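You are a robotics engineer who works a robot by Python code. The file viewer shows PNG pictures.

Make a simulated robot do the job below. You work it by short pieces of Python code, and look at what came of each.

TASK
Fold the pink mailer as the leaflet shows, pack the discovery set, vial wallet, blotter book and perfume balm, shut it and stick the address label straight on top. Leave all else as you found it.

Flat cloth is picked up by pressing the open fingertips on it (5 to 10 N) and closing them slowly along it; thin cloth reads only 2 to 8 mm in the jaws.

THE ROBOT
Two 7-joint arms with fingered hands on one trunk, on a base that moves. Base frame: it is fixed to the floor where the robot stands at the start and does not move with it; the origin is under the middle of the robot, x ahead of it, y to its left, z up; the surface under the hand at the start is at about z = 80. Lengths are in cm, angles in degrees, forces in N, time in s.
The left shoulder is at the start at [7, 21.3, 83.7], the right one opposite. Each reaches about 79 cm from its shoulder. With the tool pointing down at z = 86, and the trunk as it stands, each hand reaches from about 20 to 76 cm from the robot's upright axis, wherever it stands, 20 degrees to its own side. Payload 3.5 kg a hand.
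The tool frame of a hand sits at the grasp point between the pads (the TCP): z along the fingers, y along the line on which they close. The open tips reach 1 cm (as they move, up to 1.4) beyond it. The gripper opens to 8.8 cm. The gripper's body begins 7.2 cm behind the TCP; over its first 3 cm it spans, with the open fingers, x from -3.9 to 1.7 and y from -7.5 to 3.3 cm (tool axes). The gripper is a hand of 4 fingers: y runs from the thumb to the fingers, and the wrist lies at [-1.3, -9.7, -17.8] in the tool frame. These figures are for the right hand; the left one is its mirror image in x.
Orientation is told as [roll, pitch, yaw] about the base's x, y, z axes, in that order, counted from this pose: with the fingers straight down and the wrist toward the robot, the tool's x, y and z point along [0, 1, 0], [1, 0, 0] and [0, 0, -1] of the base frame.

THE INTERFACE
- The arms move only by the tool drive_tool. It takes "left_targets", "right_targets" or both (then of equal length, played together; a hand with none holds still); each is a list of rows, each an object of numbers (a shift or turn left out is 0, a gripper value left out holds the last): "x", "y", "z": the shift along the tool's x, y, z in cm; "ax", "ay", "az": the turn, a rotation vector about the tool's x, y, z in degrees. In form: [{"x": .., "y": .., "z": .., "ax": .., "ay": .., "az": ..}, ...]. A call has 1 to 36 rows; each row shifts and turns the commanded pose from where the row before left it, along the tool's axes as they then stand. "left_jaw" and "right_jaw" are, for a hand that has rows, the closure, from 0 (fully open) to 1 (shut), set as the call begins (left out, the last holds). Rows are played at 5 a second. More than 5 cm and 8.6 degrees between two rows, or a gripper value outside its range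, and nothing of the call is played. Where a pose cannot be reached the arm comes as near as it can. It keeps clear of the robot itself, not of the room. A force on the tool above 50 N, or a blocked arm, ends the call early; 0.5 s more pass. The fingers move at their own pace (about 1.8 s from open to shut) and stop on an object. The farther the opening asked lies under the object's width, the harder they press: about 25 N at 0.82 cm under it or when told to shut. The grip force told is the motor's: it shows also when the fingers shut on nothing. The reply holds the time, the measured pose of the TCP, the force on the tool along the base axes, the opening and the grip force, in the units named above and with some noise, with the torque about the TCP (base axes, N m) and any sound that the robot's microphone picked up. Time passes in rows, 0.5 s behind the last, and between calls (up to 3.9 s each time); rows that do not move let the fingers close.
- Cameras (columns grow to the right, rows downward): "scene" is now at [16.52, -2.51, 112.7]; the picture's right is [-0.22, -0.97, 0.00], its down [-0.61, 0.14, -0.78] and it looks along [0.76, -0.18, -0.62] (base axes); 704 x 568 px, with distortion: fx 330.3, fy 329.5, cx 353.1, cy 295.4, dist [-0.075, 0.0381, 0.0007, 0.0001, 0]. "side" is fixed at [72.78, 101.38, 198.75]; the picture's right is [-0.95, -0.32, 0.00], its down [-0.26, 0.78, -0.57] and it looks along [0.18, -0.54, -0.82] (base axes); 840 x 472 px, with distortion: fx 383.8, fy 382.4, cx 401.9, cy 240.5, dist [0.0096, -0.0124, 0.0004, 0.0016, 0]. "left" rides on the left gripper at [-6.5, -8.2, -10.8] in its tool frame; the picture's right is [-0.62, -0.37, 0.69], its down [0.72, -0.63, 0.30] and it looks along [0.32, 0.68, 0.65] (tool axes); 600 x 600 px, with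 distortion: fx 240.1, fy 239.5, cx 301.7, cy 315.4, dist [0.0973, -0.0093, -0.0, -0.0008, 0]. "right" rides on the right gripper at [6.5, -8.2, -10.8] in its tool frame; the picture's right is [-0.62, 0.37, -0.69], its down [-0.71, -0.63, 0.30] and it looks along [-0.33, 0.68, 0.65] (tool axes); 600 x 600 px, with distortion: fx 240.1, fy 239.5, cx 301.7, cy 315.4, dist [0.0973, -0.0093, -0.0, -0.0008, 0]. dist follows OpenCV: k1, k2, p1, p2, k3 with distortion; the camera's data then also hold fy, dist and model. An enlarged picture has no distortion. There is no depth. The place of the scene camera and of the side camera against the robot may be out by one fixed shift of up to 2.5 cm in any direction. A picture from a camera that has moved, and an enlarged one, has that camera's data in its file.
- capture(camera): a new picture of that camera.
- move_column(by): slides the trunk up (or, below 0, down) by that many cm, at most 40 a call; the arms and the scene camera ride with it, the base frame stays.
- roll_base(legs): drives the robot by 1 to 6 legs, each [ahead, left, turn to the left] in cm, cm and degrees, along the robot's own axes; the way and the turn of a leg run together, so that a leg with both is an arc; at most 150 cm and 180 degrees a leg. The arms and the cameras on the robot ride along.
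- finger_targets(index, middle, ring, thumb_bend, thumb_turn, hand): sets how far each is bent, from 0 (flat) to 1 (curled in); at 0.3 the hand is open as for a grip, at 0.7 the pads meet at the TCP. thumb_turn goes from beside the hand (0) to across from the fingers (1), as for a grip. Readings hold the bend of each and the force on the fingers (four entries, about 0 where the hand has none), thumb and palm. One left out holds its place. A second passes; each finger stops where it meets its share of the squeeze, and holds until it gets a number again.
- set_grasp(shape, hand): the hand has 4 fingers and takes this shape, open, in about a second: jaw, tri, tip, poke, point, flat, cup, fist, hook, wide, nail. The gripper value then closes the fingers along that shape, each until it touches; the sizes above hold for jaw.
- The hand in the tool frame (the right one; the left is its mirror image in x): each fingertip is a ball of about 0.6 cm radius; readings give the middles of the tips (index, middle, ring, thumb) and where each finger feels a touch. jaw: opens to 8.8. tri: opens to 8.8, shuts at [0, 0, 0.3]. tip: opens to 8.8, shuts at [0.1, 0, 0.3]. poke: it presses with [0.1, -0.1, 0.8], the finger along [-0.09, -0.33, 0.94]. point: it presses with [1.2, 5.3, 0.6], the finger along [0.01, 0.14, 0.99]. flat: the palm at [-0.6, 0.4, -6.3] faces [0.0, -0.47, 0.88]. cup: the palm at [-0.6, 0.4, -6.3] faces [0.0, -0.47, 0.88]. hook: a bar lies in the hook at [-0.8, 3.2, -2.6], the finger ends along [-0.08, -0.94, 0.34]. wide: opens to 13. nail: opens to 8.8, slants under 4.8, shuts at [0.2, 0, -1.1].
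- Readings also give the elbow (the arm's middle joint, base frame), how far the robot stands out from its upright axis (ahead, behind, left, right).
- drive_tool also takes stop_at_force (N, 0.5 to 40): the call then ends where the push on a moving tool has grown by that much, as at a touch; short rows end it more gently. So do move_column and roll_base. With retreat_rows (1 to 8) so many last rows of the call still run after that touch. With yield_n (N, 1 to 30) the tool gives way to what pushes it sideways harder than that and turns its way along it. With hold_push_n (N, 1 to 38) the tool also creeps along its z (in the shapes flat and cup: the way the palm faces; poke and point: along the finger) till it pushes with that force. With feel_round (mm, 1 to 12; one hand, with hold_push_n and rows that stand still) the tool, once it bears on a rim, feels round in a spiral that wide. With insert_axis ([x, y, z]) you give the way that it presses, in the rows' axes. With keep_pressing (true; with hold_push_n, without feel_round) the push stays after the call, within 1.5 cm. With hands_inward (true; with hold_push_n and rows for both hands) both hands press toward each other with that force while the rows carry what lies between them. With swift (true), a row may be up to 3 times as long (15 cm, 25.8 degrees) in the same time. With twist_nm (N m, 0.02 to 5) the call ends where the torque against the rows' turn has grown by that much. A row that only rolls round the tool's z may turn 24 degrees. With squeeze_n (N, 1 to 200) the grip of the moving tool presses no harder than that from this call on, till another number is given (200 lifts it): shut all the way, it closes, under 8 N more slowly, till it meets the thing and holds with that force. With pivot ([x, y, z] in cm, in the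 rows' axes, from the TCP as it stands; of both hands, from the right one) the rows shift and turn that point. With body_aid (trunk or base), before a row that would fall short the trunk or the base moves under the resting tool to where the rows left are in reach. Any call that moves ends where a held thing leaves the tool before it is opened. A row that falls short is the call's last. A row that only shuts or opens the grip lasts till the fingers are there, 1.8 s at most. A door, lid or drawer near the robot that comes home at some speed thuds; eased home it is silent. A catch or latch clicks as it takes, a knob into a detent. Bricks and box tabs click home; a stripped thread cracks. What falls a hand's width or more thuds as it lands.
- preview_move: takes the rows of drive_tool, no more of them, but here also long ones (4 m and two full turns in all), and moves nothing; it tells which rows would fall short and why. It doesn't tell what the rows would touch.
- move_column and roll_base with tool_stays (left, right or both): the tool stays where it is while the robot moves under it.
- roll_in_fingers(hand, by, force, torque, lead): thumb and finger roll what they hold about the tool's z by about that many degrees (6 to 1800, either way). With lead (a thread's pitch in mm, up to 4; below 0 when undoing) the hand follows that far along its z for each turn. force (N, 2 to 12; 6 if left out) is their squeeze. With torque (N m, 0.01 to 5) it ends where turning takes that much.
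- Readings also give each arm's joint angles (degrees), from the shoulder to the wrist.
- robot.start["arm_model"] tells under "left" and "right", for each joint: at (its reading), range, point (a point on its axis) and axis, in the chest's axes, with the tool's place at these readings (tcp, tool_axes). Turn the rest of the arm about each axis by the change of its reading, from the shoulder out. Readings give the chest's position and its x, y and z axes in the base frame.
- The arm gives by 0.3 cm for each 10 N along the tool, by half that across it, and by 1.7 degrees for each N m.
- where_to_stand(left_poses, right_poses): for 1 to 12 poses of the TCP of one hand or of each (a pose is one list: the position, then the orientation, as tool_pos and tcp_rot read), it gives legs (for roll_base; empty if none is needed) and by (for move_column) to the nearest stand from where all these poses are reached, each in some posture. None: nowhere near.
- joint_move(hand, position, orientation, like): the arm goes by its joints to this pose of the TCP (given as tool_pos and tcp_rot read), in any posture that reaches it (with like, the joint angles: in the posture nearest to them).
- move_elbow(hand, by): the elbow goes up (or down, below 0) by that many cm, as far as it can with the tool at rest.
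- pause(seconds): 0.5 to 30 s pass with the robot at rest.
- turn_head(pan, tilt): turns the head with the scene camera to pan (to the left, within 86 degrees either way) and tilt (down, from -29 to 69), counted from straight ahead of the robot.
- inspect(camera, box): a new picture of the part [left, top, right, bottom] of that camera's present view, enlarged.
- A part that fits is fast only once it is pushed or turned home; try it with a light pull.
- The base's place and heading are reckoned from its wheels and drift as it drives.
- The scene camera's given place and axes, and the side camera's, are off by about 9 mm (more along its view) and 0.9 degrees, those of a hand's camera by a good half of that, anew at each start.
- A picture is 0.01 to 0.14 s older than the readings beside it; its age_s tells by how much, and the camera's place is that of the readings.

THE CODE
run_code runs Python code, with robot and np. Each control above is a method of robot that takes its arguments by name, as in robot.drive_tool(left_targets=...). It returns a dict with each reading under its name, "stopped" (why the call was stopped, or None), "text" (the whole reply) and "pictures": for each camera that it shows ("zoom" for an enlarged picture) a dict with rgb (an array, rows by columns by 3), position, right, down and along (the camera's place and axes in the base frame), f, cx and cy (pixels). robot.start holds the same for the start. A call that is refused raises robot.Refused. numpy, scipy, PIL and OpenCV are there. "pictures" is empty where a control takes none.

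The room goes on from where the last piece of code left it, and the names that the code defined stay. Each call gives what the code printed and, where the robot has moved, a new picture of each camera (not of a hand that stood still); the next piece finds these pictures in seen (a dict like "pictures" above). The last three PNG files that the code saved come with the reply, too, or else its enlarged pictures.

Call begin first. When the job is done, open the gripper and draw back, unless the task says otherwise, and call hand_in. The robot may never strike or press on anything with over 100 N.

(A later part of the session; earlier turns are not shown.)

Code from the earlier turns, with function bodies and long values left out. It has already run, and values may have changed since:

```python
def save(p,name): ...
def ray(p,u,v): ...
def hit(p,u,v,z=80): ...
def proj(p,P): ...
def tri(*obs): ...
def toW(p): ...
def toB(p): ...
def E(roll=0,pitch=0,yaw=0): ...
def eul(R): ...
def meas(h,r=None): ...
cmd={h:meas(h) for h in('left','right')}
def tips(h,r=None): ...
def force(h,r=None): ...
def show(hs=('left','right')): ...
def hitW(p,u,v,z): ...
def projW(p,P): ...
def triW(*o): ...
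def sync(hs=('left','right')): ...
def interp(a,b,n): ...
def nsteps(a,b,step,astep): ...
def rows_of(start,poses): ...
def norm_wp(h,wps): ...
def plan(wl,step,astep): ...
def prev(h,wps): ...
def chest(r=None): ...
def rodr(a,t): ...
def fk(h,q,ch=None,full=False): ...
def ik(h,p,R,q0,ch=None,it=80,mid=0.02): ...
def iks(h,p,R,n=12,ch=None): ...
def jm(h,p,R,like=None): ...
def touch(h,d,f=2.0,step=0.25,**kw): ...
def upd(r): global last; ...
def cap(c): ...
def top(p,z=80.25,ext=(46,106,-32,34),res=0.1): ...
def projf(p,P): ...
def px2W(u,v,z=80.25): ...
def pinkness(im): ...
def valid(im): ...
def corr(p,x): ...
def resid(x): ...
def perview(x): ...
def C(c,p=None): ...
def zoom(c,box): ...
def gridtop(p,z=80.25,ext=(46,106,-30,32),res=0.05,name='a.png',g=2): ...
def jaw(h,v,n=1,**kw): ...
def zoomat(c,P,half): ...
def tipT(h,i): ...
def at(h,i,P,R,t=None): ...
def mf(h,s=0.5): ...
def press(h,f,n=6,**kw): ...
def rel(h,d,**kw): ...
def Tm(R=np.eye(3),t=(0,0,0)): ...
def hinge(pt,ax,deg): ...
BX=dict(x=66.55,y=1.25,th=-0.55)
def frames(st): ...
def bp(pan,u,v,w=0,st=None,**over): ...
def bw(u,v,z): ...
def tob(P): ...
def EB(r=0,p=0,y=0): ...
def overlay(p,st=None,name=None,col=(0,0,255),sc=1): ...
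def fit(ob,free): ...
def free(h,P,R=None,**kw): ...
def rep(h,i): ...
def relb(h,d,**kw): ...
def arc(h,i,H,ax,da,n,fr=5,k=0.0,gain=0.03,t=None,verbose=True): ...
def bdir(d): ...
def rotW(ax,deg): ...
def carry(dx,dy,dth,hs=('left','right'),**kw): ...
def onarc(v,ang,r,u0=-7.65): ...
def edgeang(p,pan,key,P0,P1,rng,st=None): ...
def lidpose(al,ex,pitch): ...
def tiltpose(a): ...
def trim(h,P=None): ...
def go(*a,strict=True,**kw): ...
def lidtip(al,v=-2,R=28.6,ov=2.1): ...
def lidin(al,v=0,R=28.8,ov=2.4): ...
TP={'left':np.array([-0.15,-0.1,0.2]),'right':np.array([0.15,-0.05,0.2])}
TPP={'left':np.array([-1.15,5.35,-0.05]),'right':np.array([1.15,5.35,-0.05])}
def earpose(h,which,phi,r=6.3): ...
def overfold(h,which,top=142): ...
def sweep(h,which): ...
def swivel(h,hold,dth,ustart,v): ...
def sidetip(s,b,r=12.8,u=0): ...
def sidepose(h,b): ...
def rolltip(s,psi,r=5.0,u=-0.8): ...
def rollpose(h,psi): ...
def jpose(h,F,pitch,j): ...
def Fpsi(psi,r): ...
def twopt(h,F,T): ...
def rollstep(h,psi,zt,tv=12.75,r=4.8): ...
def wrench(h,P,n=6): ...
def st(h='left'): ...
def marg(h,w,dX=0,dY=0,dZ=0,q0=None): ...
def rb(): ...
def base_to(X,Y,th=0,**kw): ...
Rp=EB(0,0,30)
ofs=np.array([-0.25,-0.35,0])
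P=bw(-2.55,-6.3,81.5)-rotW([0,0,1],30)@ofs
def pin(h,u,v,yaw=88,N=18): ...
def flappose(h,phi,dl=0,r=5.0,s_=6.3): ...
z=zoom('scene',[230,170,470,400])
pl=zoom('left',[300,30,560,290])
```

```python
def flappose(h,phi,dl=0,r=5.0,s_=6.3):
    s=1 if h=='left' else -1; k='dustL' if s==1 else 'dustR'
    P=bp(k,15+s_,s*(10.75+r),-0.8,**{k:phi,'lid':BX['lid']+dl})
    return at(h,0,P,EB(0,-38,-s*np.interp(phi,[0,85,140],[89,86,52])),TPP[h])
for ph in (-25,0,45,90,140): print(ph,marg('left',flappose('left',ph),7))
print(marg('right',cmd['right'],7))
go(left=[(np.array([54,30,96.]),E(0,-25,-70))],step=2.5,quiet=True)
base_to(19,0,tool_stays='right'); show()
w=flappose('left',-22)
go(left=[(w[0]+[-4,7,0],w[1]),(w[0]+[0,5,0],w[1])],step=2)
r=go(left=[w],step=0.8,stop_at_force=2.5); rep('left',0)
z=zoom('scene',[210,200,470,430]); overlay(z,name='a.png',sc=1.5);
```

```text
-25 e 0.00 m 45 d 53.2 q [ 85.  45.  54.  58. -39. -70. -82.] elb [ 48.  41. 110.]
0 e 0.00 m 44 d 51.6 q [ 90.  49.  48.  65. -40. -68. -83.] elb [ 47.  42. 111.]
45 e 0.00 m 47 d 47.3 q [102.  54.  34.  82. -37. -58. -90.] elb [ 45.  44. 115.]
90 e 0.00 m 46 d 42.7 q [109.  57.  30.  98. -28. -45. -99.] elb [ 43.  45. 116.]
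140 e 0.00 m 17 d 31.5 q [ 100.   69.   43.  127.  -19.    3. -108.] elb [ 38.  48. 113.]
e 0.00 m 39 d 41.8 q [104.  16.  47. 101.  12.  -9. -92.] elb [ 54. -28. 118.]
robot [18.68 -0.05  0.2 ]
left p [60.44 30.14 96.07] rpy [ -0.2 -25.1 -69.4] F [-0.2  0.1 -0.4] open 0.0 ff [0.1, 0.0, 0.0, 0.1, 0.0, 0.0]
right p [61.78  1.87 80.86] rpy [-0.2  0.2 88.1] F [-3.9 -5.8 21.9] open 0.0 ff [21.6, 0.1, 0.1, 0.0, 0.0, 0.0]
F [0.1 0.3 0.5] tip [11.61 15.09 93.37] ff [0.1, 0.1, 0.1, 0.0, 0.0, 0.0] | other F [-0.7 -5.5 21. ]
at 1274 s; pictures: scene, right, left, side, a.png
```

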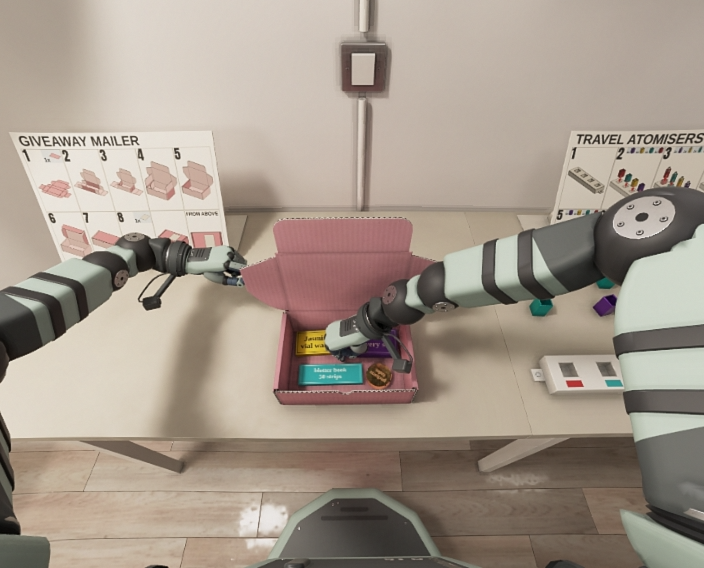

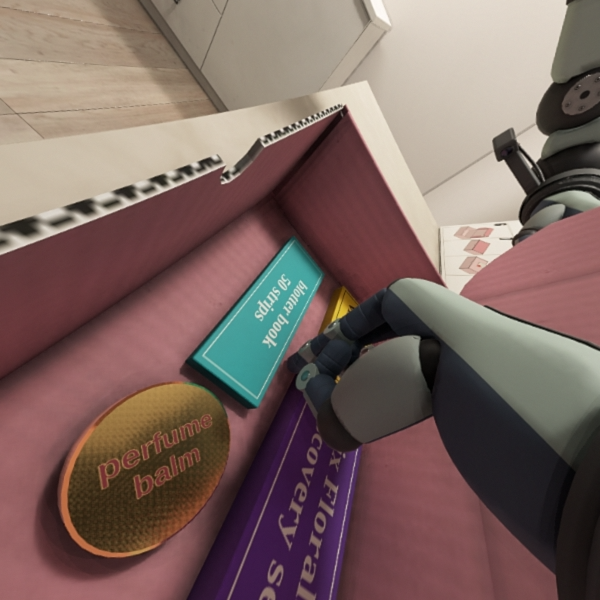

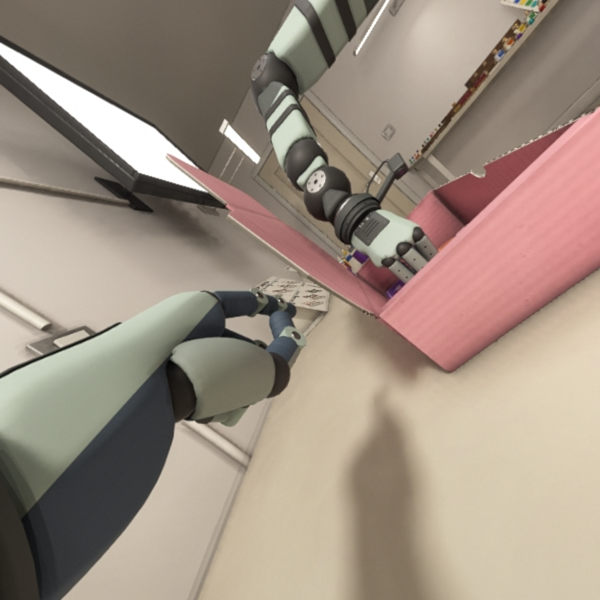

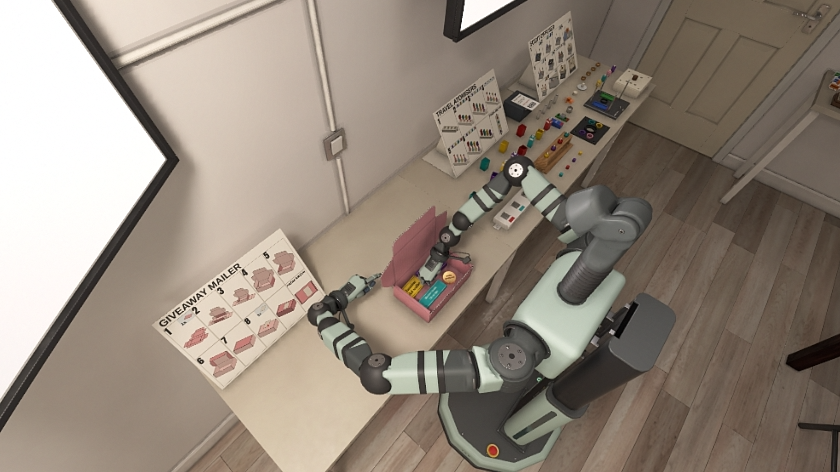

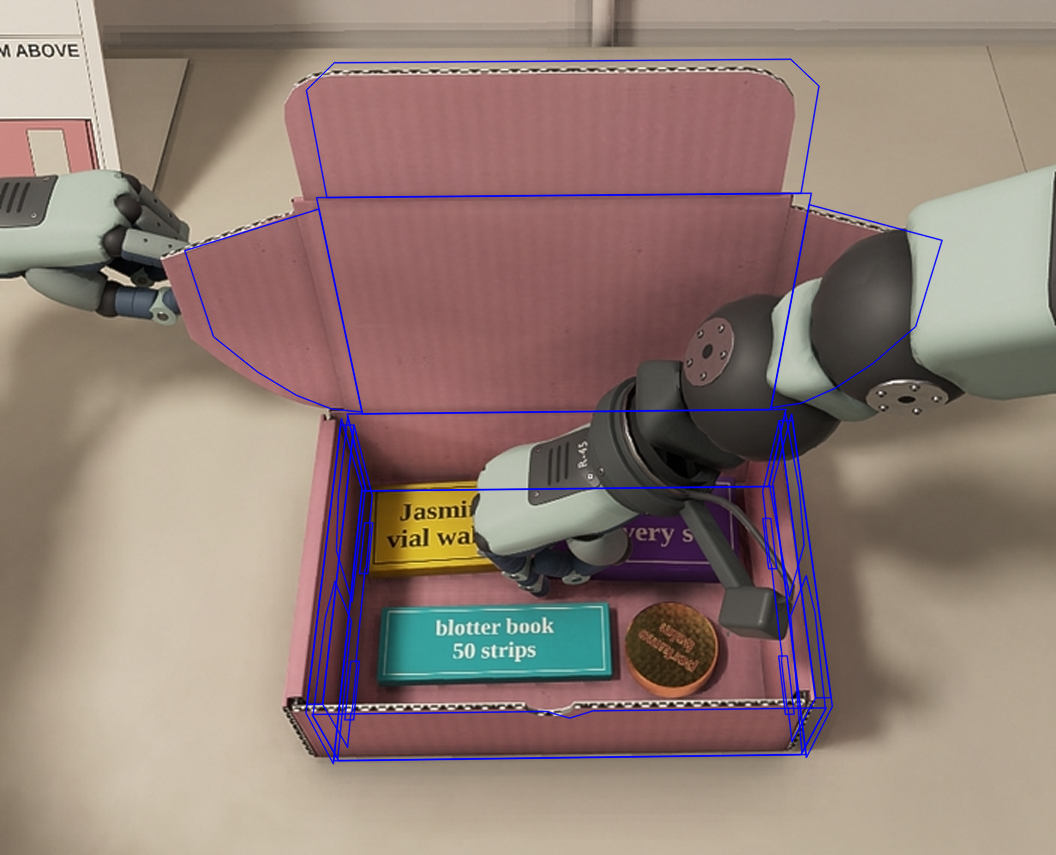

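```python
fit([(z,'base',-7.75,11.75,(315/1.5,756/1.5)),(z,'base',-7.75,-11.75,(789/1.5,750/1.5)),(z,'front',-14.95,11.55,(293/1.5,709/1.5)),(z,'front',-14.95,-11.55,(806/1.5,701/1.5)),(z,'back',15,11.55,(327/1.5,410/1.5)),(z,'lid',29.85,10.75,(293/1.5,199/1.5)),(z,'lid',29.85,-10.75,(791/1.5,194/1.5)),(z,'dustL',27,17.1,(162/1.5,257/1.5))],['x','y','th','front','back','lid','dustL'])
press('right',18,5); rep('right',0)
for seg in (((-10,0),(0,0),(8,4)),((18,7),(30,8)),((42,8),(54,7)),((66,6),(78,4),(90,2))):
    r=go(left=[flappose('left',a,d) for a,d in seg],step=0.6,astep=4,hold=1,stop_at_force=5,quiet=True); rep('left',0)
    if r['stopped']: break
    if seg[-1][0]==54: z=zoom('scene',[210,200,470,430]); overlay(z,{**BX,'dustL':54,'lid':BX['lid']+7},name='a.png',sc=1.5)
z=zoom('scene',[210,200,470,430]); overlay(z,{**BX,'dustL':90,'lid':BX['lid']+2},name='b.png',sc=1.5);
```

```text
{'x': 60.78, 'y': 1.51, 'th': 0.33, 'front': 88.44, 'back': 86.45, 'lid': -1.35, 'dustL': 4.94} res [ 0.1   0.05 -0.14 -0.03 -0.02  0.   -0.03 -0.    0.12  0.02  0.03  0.02 -0.05 -0.   -0.01 -0.  ]
F [-0.9 -5.1 20.5] tip [ 1.04  0.5  80.96] ff [21.1, 0.0, 0.0, 0.0, 0.1, 0.0] | other F [ 0.1  0.3 -0.3]
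F [ 0.5 -0.9  0. ] tip [ 8.51 15.99 93.67] ff [0.0, 0.0, 0.1, 0.0, 0.1, 0.1] | other F [-0.7 -4.8 21.3]
F [1.4 0.7 1.2] tip [ 6.04 15.57 93.51] ff [1.7, 0.1, 0.0, 0.0, 0.1, 0.0] | other F [-0.8 -5.1 20. ]
F [ 1.9  2.3 -0.8] tip [ 4.69 14.58 93.48] ff [3.3, 0.1, 0.1, 0.0, 0.0, 0.0] | other F [ 0.3 -3.8 20.7]
F [ 0.4  2.9 -1.4] tip [ 3.45 11.38 94.13] ff [2.4, 0.1, 0.0, 0.0, 0.0, 0.1] | other F [-0.1 -4.4 20.5]
at 1283 s; pictures: scene, left, side, a.png, b.png
```

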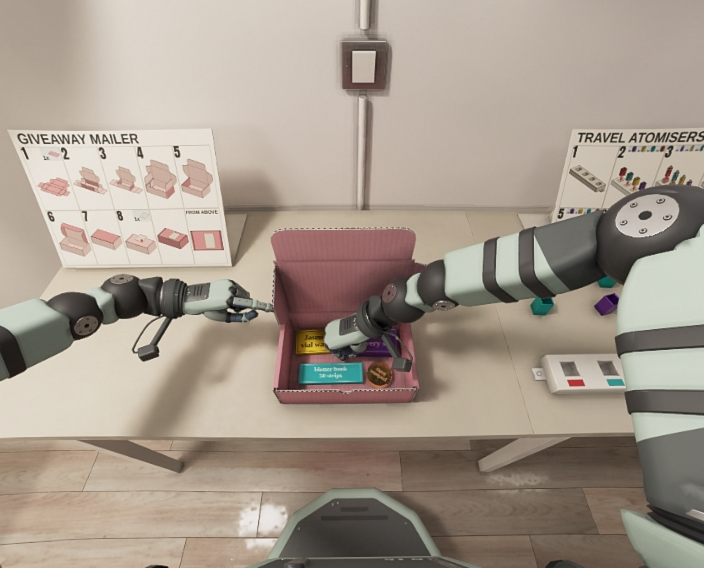

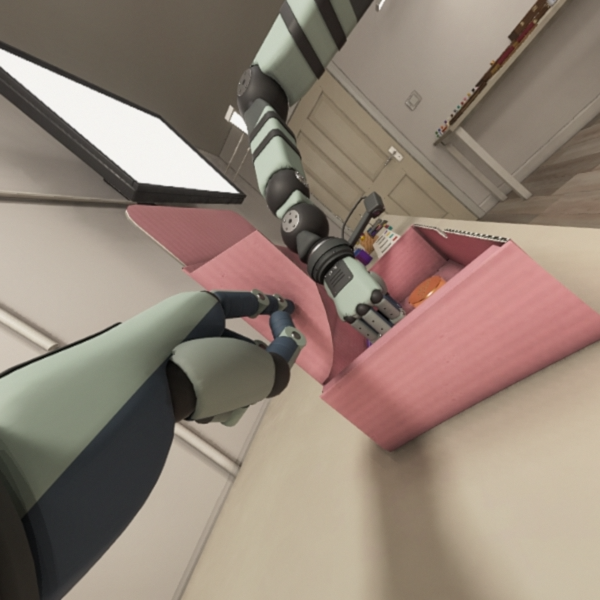

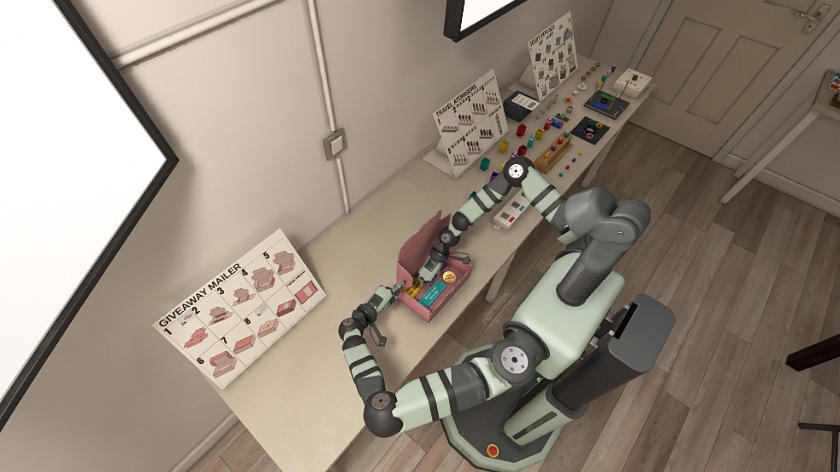

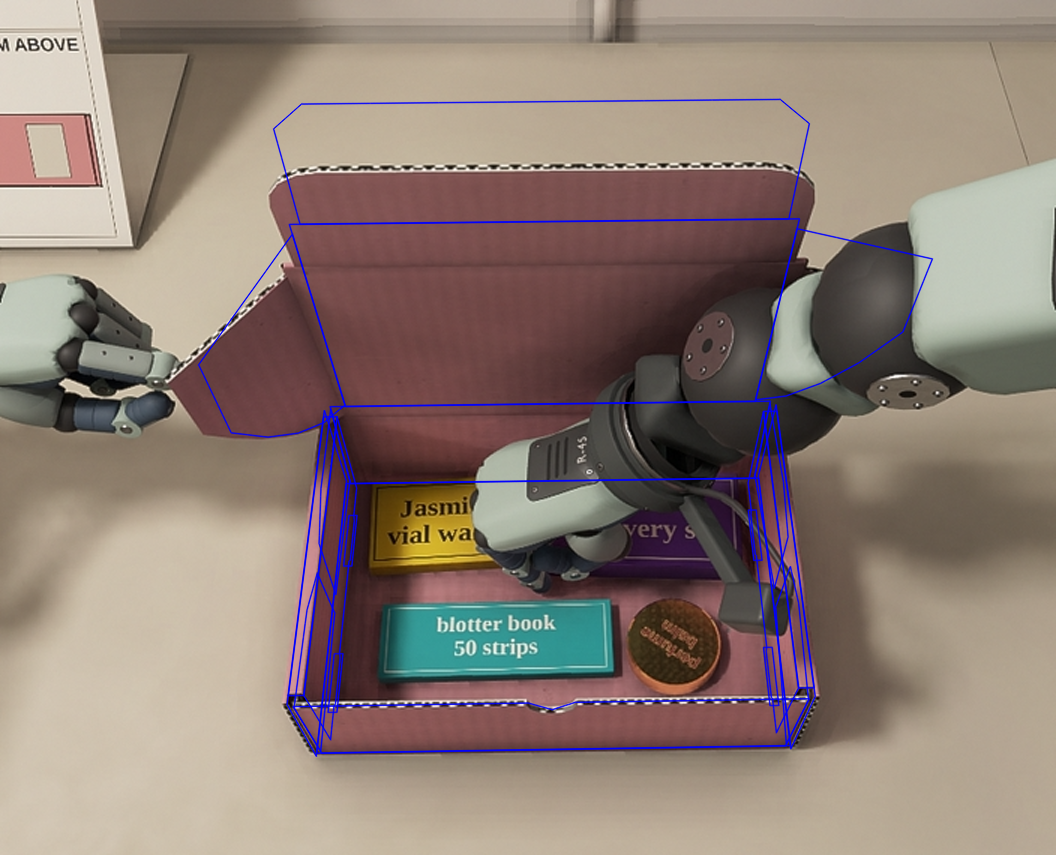

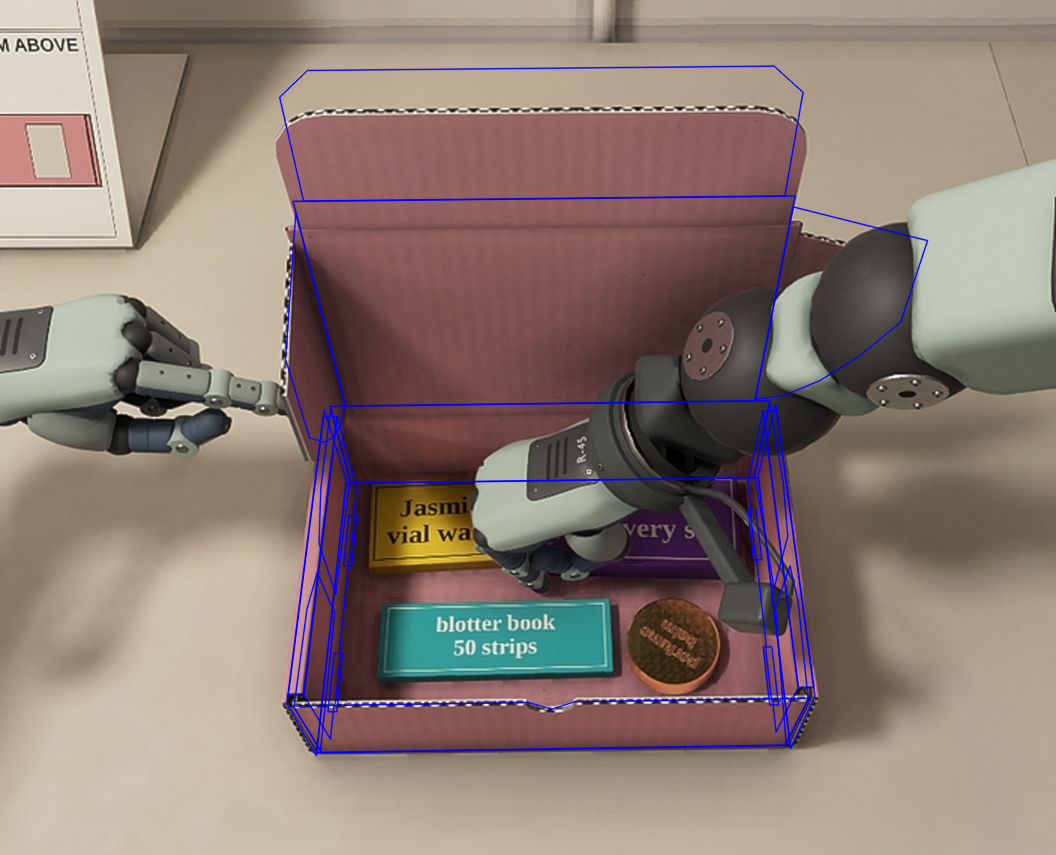

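```python
for seg in (((100,4),(110,2)),((120,0),),((129,-3),),((136,-6),)):
    r=go(left=[flappose('left',a,d) for a,d in seg],step=0.5,astep=4,hold=2,stop_at_force=4,quiet=True); rep('left',0)
    if r['stopped']: break
z=zoom('scene',[210,200,470,430]); overlay(z,{**BX,'dustL':136,'lid':BX['lid']-6},name='a.png',sc=1.5);
```

```text
F [-0.7  3.   1.3] tip [ 3.71  9.94 94.16] ff [2.7, 0.0, 0.1, 0.0, 0.0, 0.0] | other F [-0.5 -3.2 20.2]
F [-0.9  2.2 -0.2] tip [ 4.08  8.95 94.21] ff [2.4, 0.0, 0.1, 0.0, 0.0, 0.1] | other F [-0.2 -4.7 20. ]
F [-1.3  3.   0.4] tip [ 4.49  8.47 94.29] ff [3.1, 0.0, 0.0, 0.1, 0.0, 0.0] | other F [-0.5 -4.4 19.4]
F [-1.6  3.4  0.1] tip [ 5.52  7.79 94.52] ff [2.9, 0.0, 0.0, 0.1, 0.0, 0.0] | other F [ 0.5 -3.7 20.1]
at 1288 s; pictures: scene, left, side, a.png
```

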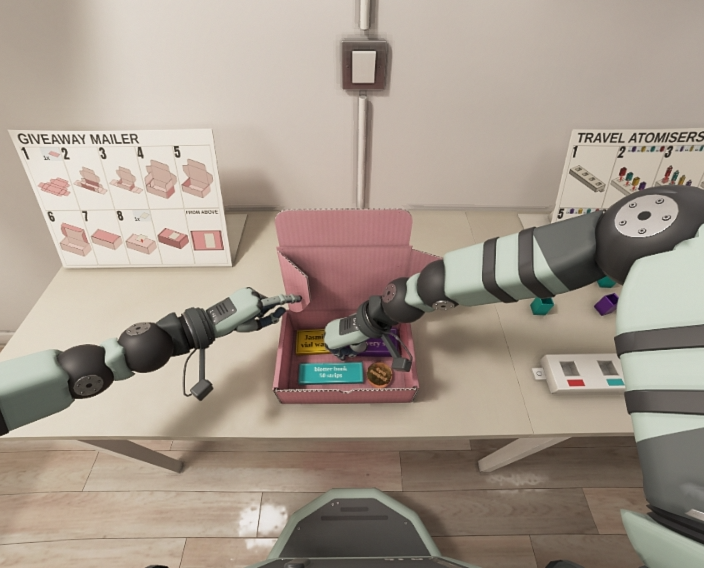

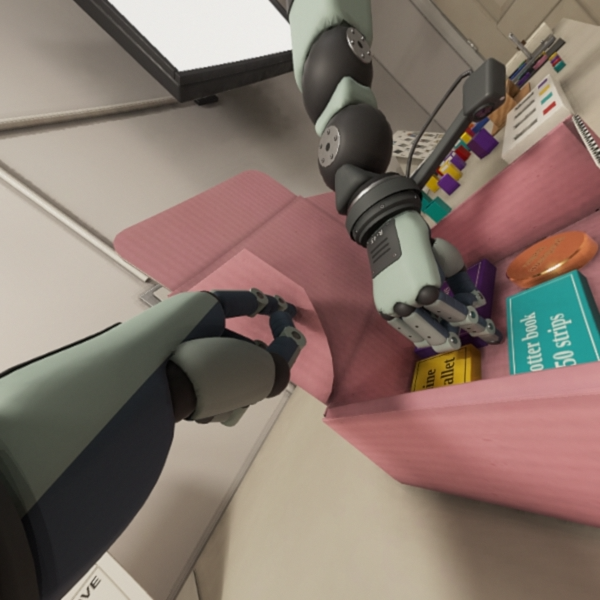

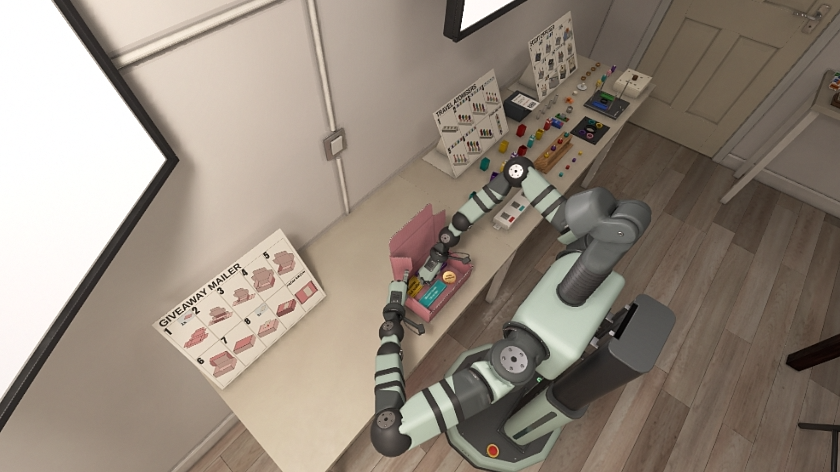

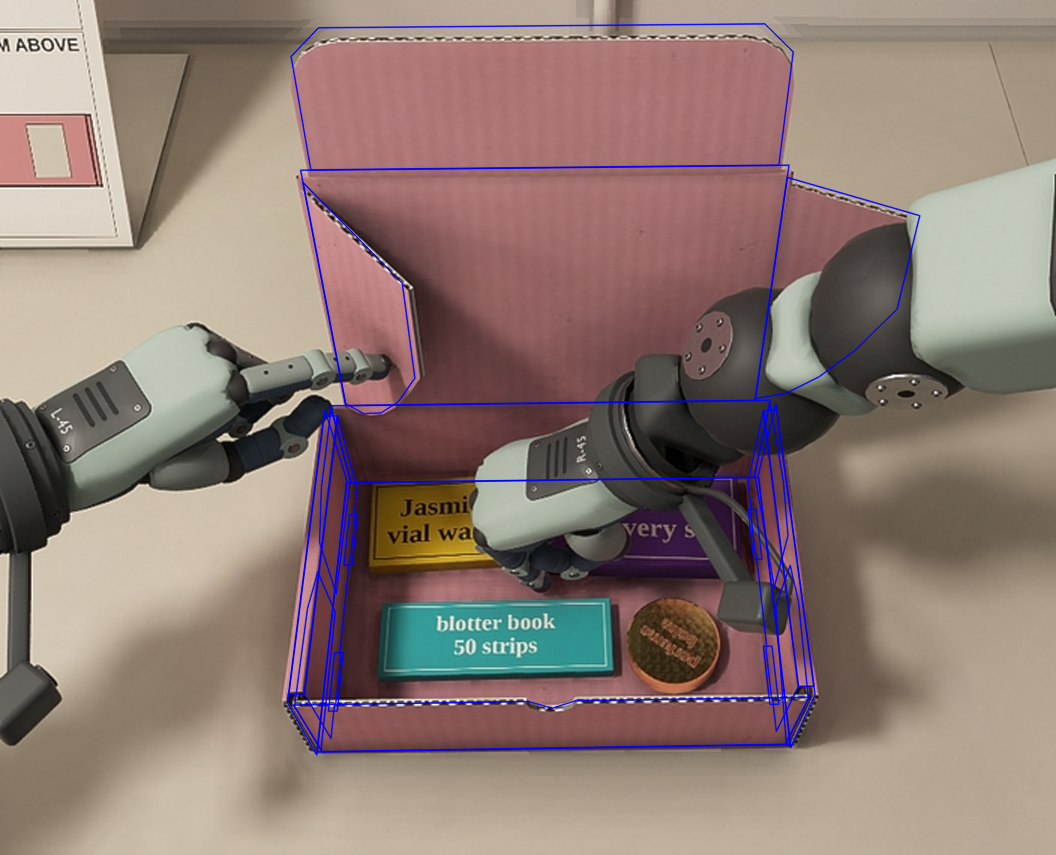

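```python
go(left=[flappose('left',a,d) for a,d in ((125,-3),(112,0),(100,0),(88,0),(76,0),(66,0))],step=0.8,astep=5,quiet=True)
relb('left',[-2,6,0],step=1.5,quiet=True)
z=zoom('scene',[210,200,470,430]); overlay(z,{**BX,'dustL':90},name='a.png',sc=1.5);
pr=C('right',cap('right')); pl=C('left',cap('left')); overlay(pl,{**BX,'dustL':90},name='b.png',sc=1.5);
```

```text
at 1293 s; pictures: scene, left, side, a.png, b.png
```

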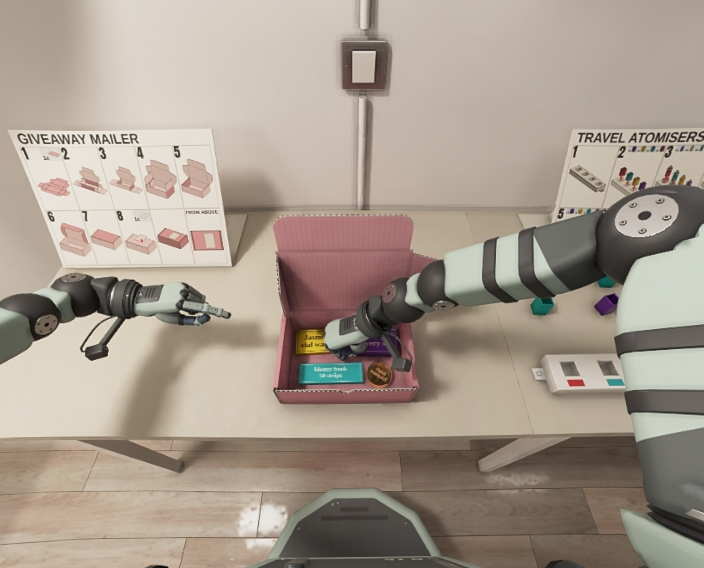

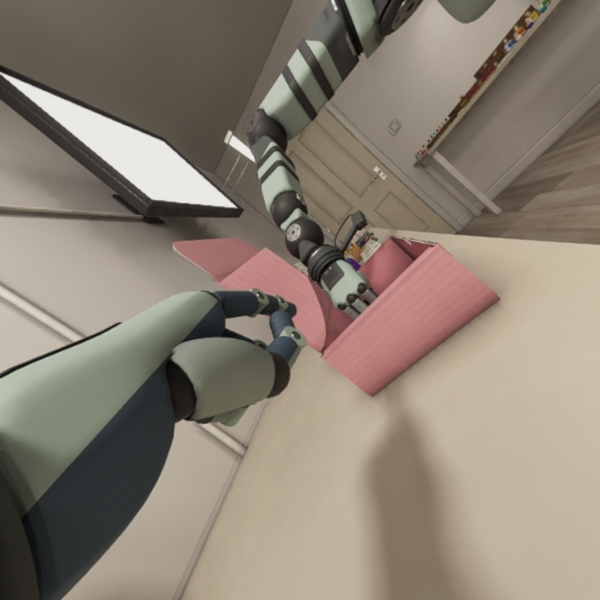

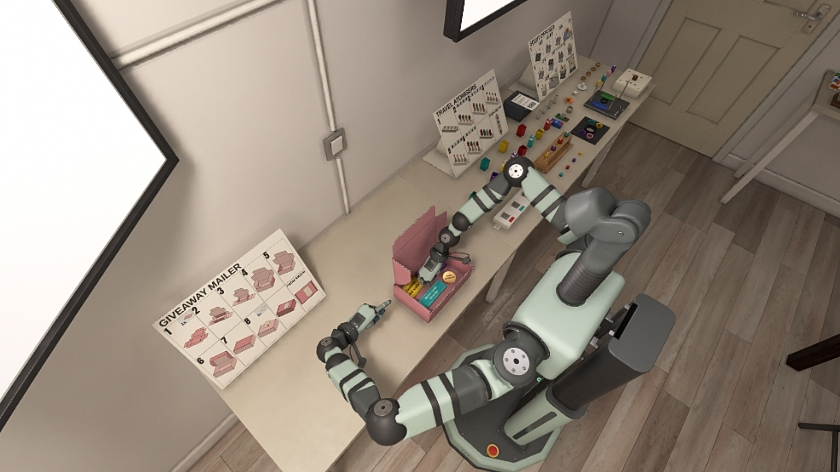

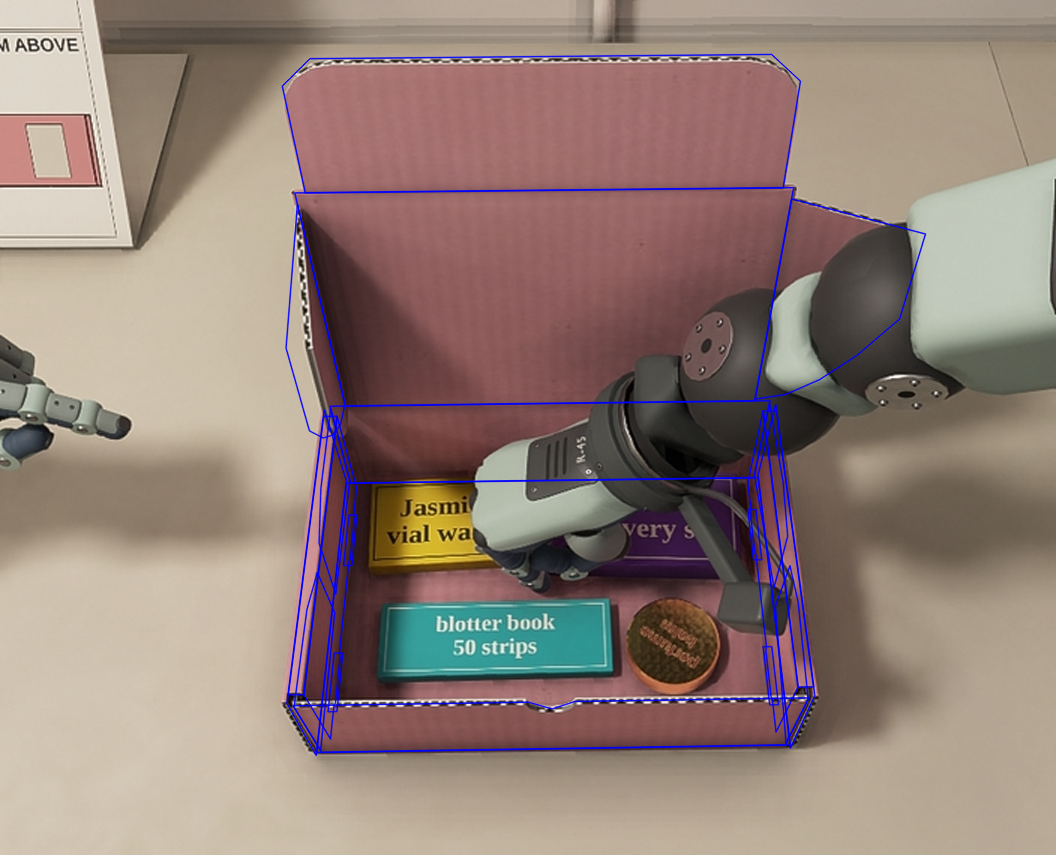

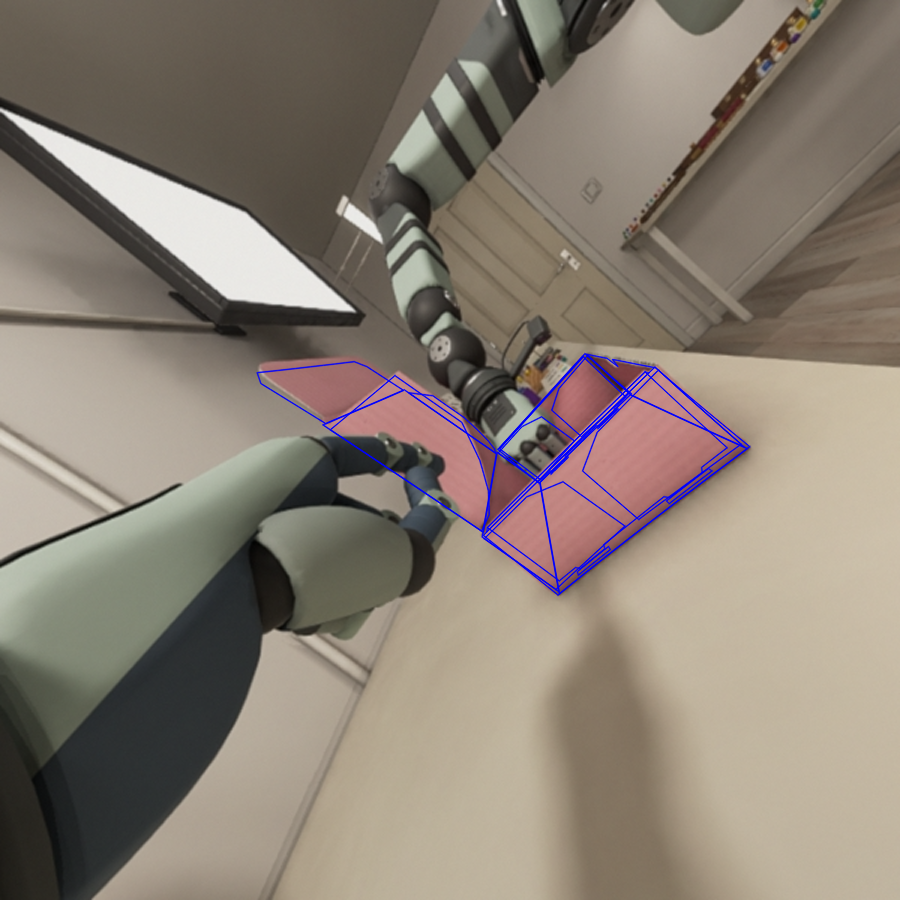

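```python
BX['dustL']=97
def unpin(h):
    sync(h); rel(h,[0,0,0.7],step=0.3,quiet=True); sync(h); rel(h,[0,0,2.5],step=0.8,quiet=True); sync(h)
    go(**{h:[cmd[h][0]+bdir([-2,0,0])+[0,0,10]]},step=2,quiet=True)
unpin('right')
go(right=[(bw(-4,-24,96),EB(0,-20,70))],left=[(bw(-6,17,96),EB(0,0,-55))],step=2.5,quiet=True)
upd(robot.set_grasp(shape='point',hand='right')); upd(robot.set_grasp(shape='poke',hand='left')); upd(robot.pause(seconds=0.6))
z=zoom('scene',[250,290,450,420]); overlay(z,name='a.png',sc=1.5); gridtop(z,z=81.4,ext=(50,70,-12,15),res=0.03,name='b.png',g=1)
print(marg('left',(bw(0.7,-1,81),EB(0,0,-52))),marg('left',(bw(-1,-1,93),EB(0,0,-52))))
```

```text
e 0.00 m 28 d 36.0 q [101.  25.  54. 116.  25.  23. -63.] elb [ 53.  31. 117.] e 0.00 m 18 d 31.6 q [119.  28.  64. 126.  39.  12. -47.] elb [ 50.  33. 125.]
at 1304 s; pictures: scene, right, left, side, a.png, b.png
```

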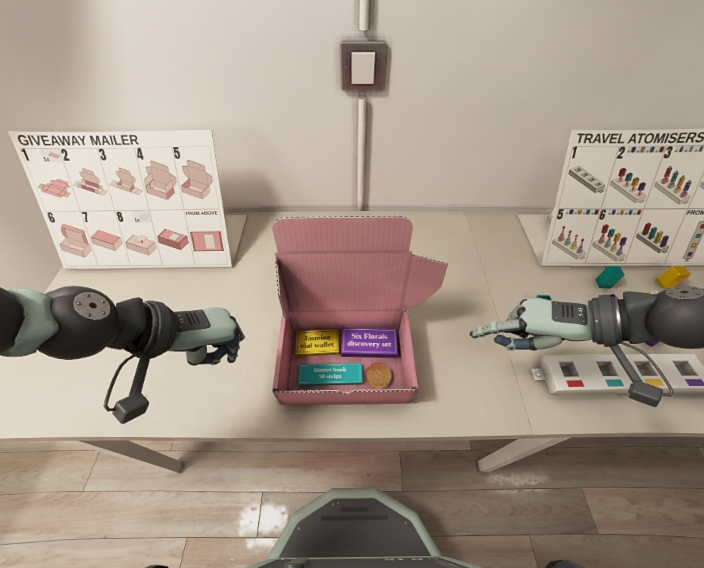

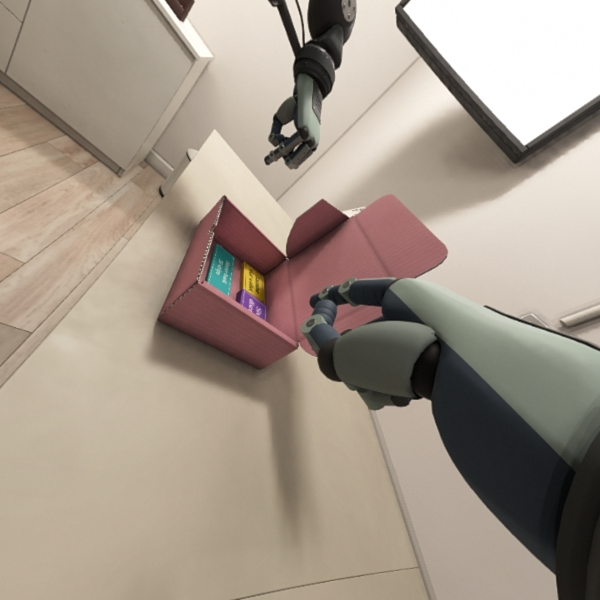

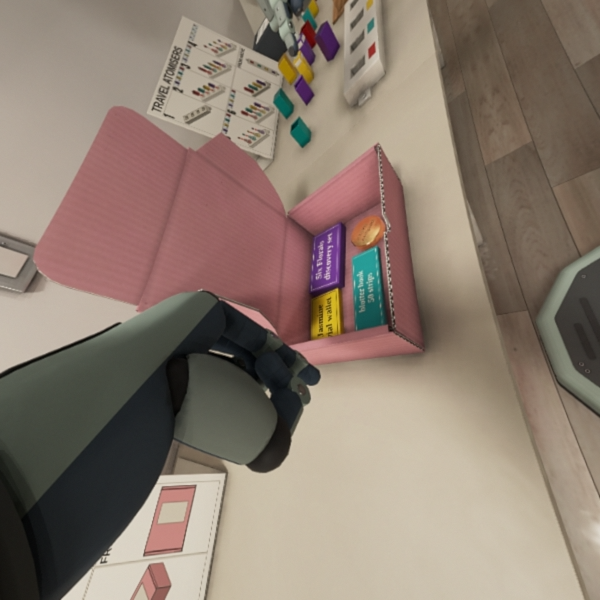

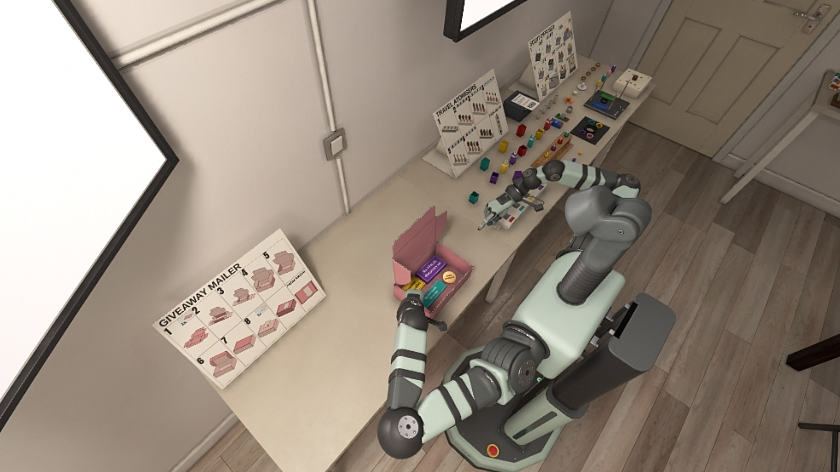

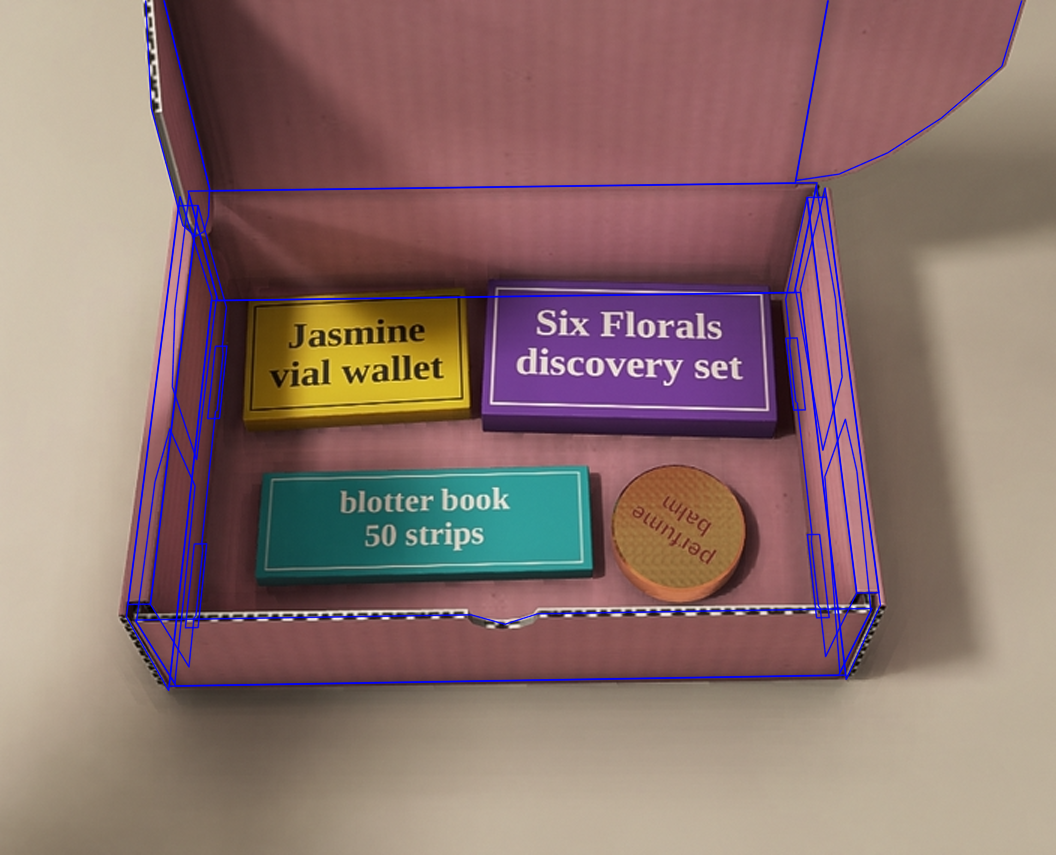

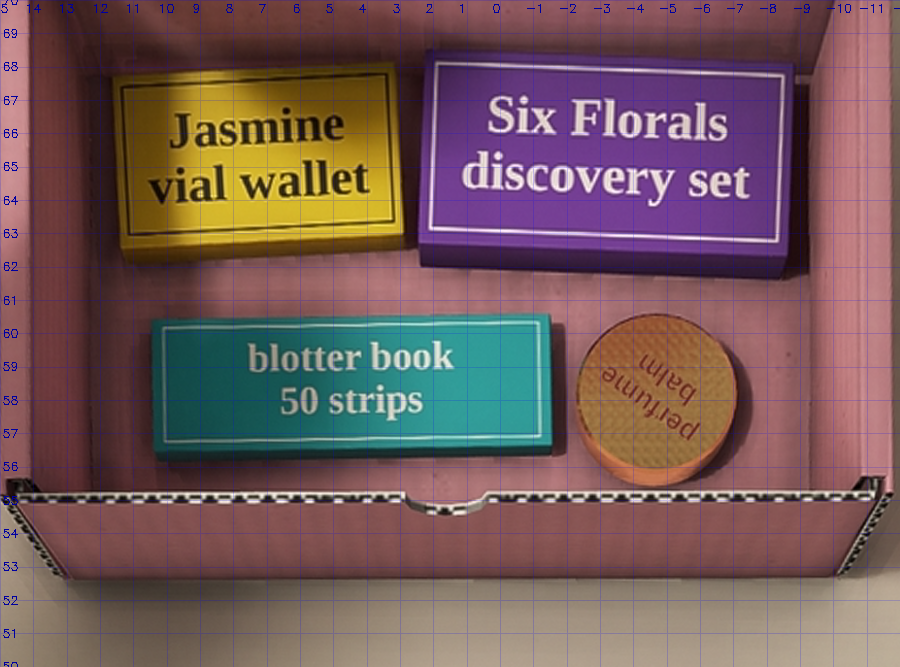

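```python
go(left=[(bw(-5,8,95),EB(0,0,-48))],step=2.5,quiet=True)
pin('left',1.0,2.4,yaw=48,N=22)
w=flappose('right',-22); print(marg('right',w))
go(right=[(w[0]+[-4,-7,0.5],w[1]),(w[0]+[0,-5,0],w[1])],step=2)
r=go(right=[w],step=0.8,stop_at_force=2.5); rep('right',0)
z=zoom('scene',[230,200,490,430]); overlay(z,name='a.png',sc=1.5);
```

```text
F [ 0.1 -0.2  0.3] tip [ 1.21  2.2  81.28] ff [0.0, 0.0, 0.0, 0.0, 0.0, 0.1] | other F [-0.4 -0.9  0. ]
STOPPED: stopped in row 4 (left hand): the force on the tool changed by as much as was asked; the c
F [ 0.6 -3.2 22.9] tip [ 1.33  2.25 80.96] ff [23.9, 0.0, 0.0, 0.1, 0.0, 0.0] | other F [0.3 0.5 0.3]
e 0.00 m 45 d 52.9 q [ 87.  43.  52.  59. -39. -67. -81.] elb [ 49. -40. 110.]
F [ 0.3  0.4 -0.3] tip [ 11.24 -15.45  93.42] ff [0.0, 0.0, 0.1, 0.1, 0.0, 0.1] | other F [-3.7  1.4 24.1]
at 1319 s; pictures: scene, right, left, side, a.png
```

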